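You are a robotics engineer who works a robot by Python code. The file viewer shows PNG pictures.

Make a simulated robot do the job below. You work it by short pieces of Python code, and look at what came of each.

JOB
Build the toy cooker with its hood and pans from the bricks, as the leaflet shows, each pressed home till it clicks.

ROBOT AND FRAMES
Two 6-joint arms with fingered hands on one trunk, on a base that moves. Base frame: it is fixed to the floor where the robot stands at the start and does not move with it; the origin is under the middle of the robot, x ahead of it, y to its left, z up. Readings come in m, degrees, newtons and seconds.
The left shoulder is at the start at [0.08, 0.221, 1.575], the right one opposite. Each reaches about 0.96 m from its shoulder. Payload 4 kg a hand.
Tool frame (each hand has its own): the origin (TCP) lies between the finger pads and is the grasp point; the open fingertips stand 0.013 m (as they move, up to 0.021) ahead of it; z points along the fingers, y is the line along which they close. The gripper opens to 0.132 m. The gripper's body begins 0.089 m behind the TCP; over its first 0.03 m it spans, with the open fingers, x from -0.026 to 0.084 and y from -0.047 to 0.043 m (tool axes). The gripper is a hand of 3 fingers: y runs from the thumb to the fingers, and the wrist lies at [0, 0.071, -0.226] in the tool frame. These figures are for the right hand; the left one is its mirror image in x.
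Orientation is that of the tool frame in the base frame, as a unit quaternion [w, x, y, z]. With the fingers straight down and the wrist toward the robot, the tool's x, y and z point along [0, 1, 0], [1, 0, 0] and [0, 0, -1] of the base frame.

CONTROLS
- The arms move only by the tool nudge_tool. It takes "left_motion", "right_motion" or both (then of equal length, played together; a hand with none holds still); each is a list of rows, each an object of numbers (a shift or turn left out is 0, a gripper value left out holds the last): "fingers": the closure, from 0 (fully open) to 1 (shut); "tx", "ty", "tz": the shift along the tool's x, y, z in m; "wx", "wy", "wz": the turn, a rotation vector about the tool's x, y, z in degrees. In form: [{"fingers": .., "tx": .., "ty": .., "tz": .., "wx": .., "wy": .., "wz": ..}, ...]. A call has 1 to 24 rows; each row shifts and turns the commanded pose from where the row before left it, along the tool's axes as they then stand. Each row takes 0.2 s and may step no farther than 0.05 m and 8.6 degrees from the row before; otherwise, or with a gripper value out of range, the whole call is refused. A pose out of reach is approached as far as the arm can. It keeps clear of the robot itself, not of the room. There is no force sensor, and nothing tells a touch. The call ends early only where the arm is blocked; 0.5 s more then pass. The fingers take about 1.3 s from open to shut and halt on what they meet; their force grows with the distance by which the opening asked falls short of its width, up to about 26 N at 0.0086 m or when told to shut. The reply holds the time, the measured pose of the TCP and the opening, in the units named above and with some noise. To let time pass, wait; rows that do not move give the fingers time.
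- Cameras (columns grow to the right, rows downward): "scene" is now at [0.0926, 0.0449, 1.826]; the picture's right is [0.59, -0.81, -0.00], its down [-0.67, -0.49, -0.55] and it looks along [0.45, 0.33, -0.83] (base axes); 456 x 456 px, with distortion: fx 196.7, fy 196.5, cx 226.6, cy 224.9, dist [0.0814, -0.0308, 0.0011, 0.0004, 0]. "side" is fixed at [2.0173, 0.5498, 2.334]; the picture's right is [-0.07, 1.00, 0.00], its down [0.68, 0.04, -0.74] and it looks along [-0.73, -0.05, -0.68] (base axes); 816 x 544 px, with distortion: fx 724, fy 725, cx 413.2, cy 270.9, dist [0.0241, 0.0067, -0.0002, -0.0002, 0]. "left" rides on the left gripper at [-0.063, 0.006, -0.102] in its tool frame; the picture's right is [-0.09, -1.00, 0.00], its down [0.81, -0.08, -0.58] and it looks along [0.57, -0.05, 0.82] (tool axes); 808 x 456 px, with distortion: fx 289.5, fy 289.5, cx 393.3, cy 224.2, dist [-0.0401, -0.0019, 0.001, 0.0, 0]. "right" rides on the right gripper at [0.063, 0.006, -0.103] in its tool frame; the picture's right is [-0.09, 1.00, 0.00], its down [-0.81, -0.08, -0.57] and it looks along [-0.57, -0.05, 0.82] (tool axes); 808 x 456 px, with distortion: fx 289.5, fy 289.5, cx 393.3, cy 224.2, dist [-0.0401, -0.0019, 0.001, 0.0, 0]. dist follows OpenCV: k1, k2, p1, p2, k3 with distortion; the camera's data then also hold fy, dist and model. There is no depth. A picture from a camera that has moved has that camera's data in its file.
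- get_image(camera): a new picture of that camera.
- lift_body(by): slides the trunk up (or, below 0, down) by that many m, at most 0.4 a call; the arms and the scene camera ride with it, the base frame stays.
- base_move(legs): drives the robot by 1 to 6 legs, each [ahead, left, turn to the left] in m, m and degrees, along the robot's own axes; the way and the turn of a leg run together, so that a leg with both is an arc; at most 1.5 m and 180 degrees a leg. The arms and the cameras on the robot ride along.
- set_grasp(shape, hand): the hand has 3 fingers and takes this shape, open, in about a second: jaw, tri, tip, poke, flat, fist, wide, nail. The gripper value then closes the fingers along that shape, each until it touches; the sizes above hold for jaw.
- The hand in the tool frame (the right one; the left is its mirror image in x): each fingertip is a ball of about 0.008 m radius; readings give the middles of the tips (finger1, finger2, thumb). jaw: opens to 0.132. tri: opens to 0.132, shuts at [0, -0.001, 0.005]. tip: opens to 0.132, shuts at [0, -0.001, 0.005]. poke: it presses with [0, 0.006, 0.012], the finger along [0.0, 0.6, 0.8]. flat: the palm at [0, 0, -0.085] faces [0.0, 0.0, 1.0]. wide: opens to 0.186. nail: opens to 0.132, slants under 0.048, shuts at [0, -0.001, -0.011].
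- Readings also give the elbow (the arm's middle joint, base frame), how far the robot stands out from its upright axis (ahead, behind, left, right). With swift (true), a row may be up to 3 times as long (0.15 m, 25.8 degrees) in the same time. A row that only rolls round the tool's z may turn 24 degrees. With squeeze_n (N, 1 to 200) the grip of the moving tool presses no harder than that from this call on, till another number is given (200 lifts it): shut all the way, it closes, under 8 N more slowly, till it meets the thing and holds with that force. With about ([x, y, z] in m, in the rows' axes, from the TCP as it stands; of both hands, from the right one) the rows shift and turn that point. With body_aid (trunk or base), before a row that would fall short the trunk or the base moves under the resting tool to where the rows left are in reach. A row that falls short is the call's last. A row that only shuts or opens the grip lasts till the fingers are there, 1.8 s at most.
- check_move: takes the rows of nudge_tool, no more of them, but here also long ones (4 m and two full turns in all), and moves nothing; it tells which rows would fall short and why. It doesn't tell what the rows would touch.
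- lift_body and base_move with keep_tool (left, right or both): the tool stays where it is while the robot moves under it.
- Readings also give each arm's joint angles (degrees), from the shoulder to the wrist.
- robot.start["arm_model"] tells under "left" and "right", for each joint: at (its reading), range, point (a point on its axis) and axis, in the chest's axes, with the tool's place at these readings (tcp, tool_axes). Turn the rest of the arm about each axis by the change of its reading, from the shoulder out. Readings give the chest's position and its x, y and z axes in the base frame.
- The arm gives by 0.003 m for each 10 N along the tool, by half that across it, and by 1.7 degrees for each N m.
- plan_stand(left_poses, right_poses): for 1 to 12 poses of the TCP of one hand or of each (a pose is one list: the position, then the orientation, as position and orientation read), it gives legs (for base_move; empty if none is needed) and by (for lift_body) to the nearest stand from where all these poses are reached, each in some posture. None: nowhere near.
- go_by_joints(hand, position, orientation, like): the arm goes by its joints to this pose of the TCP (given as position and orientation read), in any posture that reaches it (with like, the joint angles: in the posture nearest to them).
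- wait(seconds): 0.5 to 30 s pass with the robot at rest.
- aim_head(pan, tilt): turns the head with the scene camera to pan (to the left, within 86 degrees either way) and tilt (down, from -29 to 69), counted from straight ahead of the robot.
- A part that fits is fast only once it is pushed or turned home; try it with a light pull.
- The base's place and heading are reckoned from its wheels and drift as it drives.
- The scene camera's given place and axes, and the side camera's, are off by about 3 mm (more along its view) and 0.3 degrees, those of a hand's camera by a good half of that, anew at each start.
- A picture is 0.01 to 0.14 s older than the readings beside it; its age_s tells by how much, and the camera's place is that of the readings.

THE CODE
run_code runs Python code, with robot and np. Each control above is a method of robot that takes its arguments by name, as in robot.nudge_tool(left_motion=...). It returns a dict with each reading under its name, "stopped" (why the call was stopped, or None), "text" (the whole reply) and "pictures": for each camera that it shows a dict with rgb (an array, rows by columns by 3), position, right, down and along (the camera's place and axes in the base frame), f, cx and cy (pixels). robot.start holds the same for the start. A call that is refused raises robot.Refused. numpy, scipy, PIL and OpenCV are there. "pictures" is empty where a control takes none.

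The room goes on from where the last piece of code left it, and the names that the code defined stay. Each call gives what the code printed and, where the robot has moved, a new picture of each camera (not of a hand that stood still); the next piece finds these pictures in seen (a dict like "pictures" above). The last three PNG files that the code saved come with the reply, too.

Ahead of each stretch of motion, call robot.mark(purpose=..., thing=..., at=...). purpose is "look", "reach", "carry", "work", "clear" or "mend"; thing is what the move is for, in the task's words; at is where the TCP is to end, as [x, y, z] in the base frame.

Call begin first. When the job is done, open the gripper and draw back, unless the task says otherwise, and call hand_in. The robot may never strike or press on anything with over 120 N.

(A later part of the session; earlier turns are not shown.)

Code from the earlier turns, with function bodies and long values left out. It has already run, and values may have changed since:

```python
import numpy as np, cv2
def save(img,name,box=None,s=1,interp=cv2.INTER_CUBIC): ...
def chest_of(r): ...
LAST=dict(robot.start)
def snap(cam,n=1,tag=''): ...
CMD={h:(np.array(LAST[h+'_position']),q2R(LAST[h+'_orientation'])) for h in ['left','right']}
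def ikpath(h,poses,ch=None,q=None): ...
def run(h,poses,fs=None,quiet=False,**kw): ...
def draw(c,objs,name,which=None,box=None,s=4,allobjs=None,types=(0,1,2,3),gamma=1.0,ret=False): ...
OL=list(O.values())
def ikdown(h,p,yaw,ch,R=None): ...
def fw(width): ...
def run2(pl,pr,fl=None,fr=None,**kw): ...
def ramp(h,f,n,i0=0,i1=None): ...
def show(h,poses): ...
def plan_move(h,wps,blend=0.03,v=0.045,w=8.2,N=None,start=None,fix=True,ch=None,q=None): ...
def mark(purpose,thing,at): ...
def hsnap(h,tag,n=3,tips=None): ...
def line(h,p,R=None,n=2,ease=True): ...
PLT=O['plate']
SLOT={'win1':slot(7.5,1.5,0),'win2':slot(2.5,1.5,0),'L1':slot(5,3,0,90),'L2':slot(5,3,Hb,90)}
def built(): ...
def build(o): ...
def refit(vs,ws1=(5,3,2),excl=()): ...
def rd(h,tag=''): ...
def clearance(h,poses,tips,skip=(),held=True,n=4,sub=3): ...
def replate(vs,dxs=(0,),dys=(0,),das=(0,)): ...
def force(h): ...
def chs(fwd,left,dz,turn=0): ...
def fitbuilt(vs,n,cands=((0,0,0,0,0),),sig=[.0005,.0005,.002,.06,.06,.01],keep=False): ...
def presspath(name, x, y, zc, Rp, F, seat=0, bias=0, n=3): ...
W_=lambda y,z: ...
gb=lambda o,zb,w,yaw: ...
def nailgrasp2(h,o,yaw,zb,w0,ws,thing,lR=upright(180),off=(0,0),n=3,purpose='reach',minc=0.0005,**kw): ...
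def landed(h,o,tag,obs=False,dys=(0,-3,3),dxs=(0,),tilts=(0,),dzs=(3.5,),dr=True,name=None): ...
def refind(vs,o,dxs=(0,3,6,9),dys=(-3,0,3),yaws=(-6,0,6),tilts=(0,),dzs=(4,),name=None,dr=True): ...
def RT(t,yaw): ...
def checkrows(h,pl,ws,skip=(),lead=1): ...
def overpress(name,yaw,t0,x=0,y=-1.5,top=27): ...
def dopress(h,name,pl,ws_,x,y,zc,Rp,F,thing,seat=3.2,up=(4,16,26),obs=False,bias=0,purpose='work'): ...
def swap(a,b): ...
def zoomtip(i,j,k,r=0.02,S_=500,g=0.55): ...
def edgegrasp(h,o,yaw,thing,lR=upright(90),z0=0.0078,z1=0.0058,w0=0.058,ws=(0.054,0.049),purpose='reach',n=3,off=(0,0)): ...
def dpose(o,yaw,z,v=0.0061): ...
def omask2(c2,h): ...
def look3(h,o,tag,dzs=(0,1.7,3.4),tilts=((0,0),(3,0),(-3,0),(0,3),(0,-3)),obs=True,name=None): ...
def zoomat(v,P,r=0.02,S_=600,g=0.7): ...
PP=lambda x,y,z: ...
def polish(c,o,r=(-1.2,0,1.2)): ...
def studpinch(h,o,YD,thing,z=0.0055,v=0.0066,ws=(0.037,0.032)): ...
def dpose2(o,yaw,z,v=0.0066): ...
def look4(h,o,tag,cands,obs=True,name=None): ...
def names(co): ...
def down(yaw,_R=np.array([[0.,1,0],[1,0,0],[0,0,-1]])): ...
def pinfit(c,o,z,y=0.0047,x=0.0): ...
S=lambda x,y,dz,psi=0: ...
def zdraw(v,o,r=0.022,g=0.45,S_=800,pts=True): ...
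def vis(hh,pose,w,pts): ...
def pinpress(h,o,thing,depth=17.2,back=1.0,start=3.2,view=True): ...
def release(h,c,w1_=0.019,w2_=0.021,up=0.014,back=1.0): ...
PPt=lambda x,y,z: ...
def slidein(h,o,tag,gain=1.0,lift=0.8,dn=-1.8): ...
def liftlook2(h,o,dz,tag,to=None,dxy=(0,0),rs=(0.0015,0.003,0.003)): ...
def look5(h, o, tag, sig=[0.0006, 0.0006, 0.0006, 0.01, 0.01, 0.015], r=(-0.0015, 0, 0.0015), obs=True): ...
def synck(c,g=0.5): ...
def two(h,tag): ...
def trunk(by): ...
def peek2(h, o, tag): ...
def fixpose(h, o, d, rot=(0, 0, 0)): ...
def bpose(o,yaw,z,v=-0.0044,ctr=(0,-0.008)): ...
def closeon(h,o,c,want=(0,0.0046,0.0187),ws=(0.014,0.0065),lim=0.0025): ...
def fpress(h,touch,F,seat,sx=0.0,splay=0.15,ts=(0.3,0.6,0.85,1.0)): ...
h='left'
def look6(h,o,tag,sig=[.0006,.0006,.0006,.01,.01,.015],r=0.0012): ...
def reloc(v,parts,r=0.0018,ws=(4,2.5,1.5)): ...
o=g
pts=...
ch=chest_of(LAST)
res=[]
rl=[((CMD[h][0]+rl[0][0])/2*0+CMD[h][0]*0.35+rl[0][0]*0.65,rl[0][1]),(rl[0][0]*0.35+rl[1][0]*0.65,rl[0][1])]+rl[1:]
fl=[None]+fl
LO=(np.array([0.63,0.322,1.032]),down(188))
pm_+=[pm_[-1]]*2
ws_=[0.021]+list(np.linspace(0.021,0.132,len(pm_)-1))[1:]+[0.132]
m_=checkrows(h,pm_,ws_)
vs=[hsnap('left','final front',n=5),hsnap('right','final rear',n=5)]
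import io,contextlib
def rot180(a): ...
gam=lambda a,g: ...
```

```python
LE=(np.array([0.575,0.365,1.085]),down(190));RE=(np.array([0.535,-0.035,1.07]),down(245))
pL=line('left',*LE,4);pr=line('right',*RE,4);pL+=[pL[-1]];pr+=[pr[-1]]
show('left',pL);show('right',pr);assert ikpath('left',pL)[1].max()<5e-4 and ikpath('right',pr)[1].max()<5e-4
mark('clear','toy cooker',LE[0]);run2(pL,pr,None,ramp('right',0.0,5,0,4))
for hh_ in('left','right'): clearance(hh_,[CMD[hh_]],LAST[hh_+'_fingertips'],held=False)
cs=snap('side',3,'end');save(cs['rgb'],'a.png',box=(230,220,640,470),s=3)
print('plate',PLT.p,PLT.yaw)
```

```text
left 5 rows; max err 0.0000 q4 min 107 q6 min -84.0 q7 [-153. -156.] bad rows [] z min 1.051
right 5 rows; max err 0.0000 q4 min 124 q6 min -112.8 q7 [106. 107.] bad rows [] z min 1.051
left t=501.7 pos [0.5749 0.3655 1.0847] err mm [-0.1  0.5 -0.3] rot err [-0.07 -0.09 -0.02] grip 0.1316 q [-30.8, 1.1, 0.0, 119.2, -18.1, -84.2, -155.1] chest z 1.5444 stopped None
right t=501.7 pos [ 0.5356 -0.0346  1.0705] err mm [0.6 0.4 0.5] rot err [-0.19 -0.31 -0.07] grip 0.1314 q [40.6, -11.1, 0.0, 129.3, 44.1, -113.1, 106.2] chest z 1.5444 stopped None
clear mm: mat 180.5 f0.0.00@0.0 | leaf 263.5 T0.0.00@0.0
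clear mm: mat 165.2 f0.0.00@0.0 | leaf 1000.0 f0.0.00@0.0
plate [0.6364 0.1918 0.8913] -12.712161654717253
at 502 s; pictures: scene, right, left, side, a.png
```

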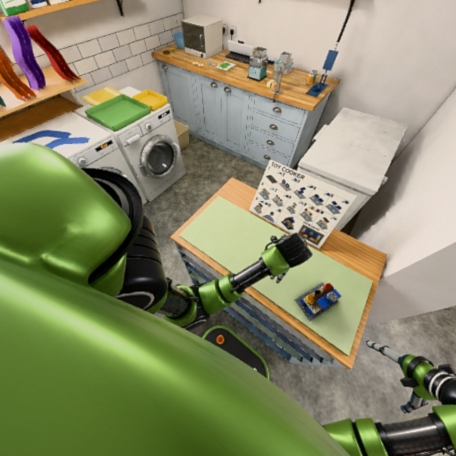

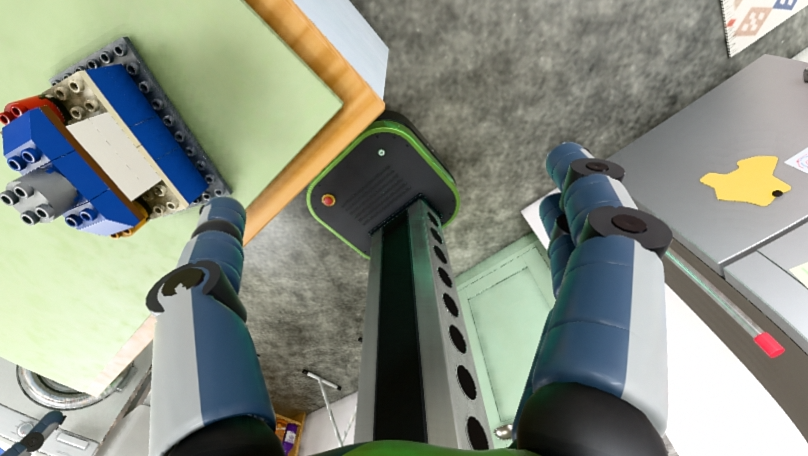

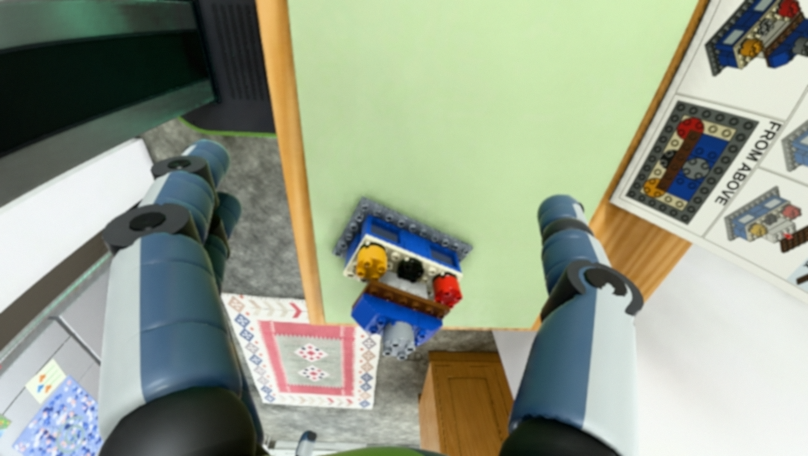

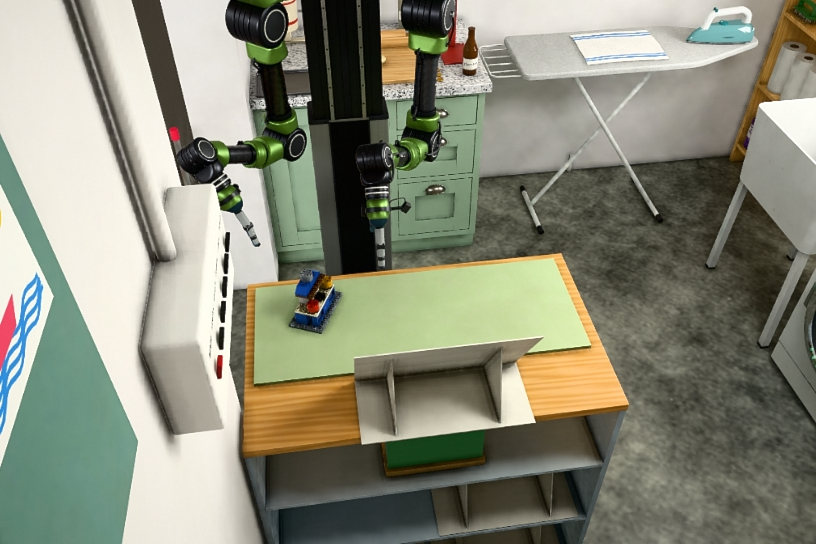

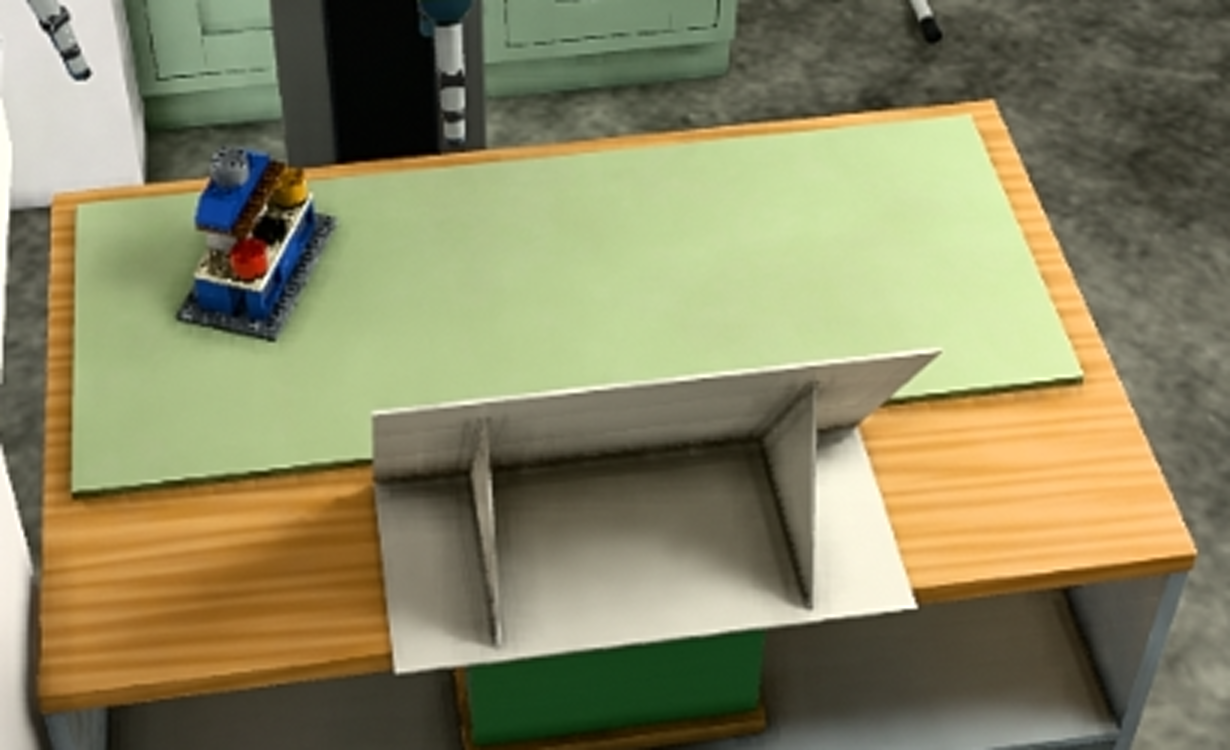

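Request:
hand_in()

```text
Handed in.
```

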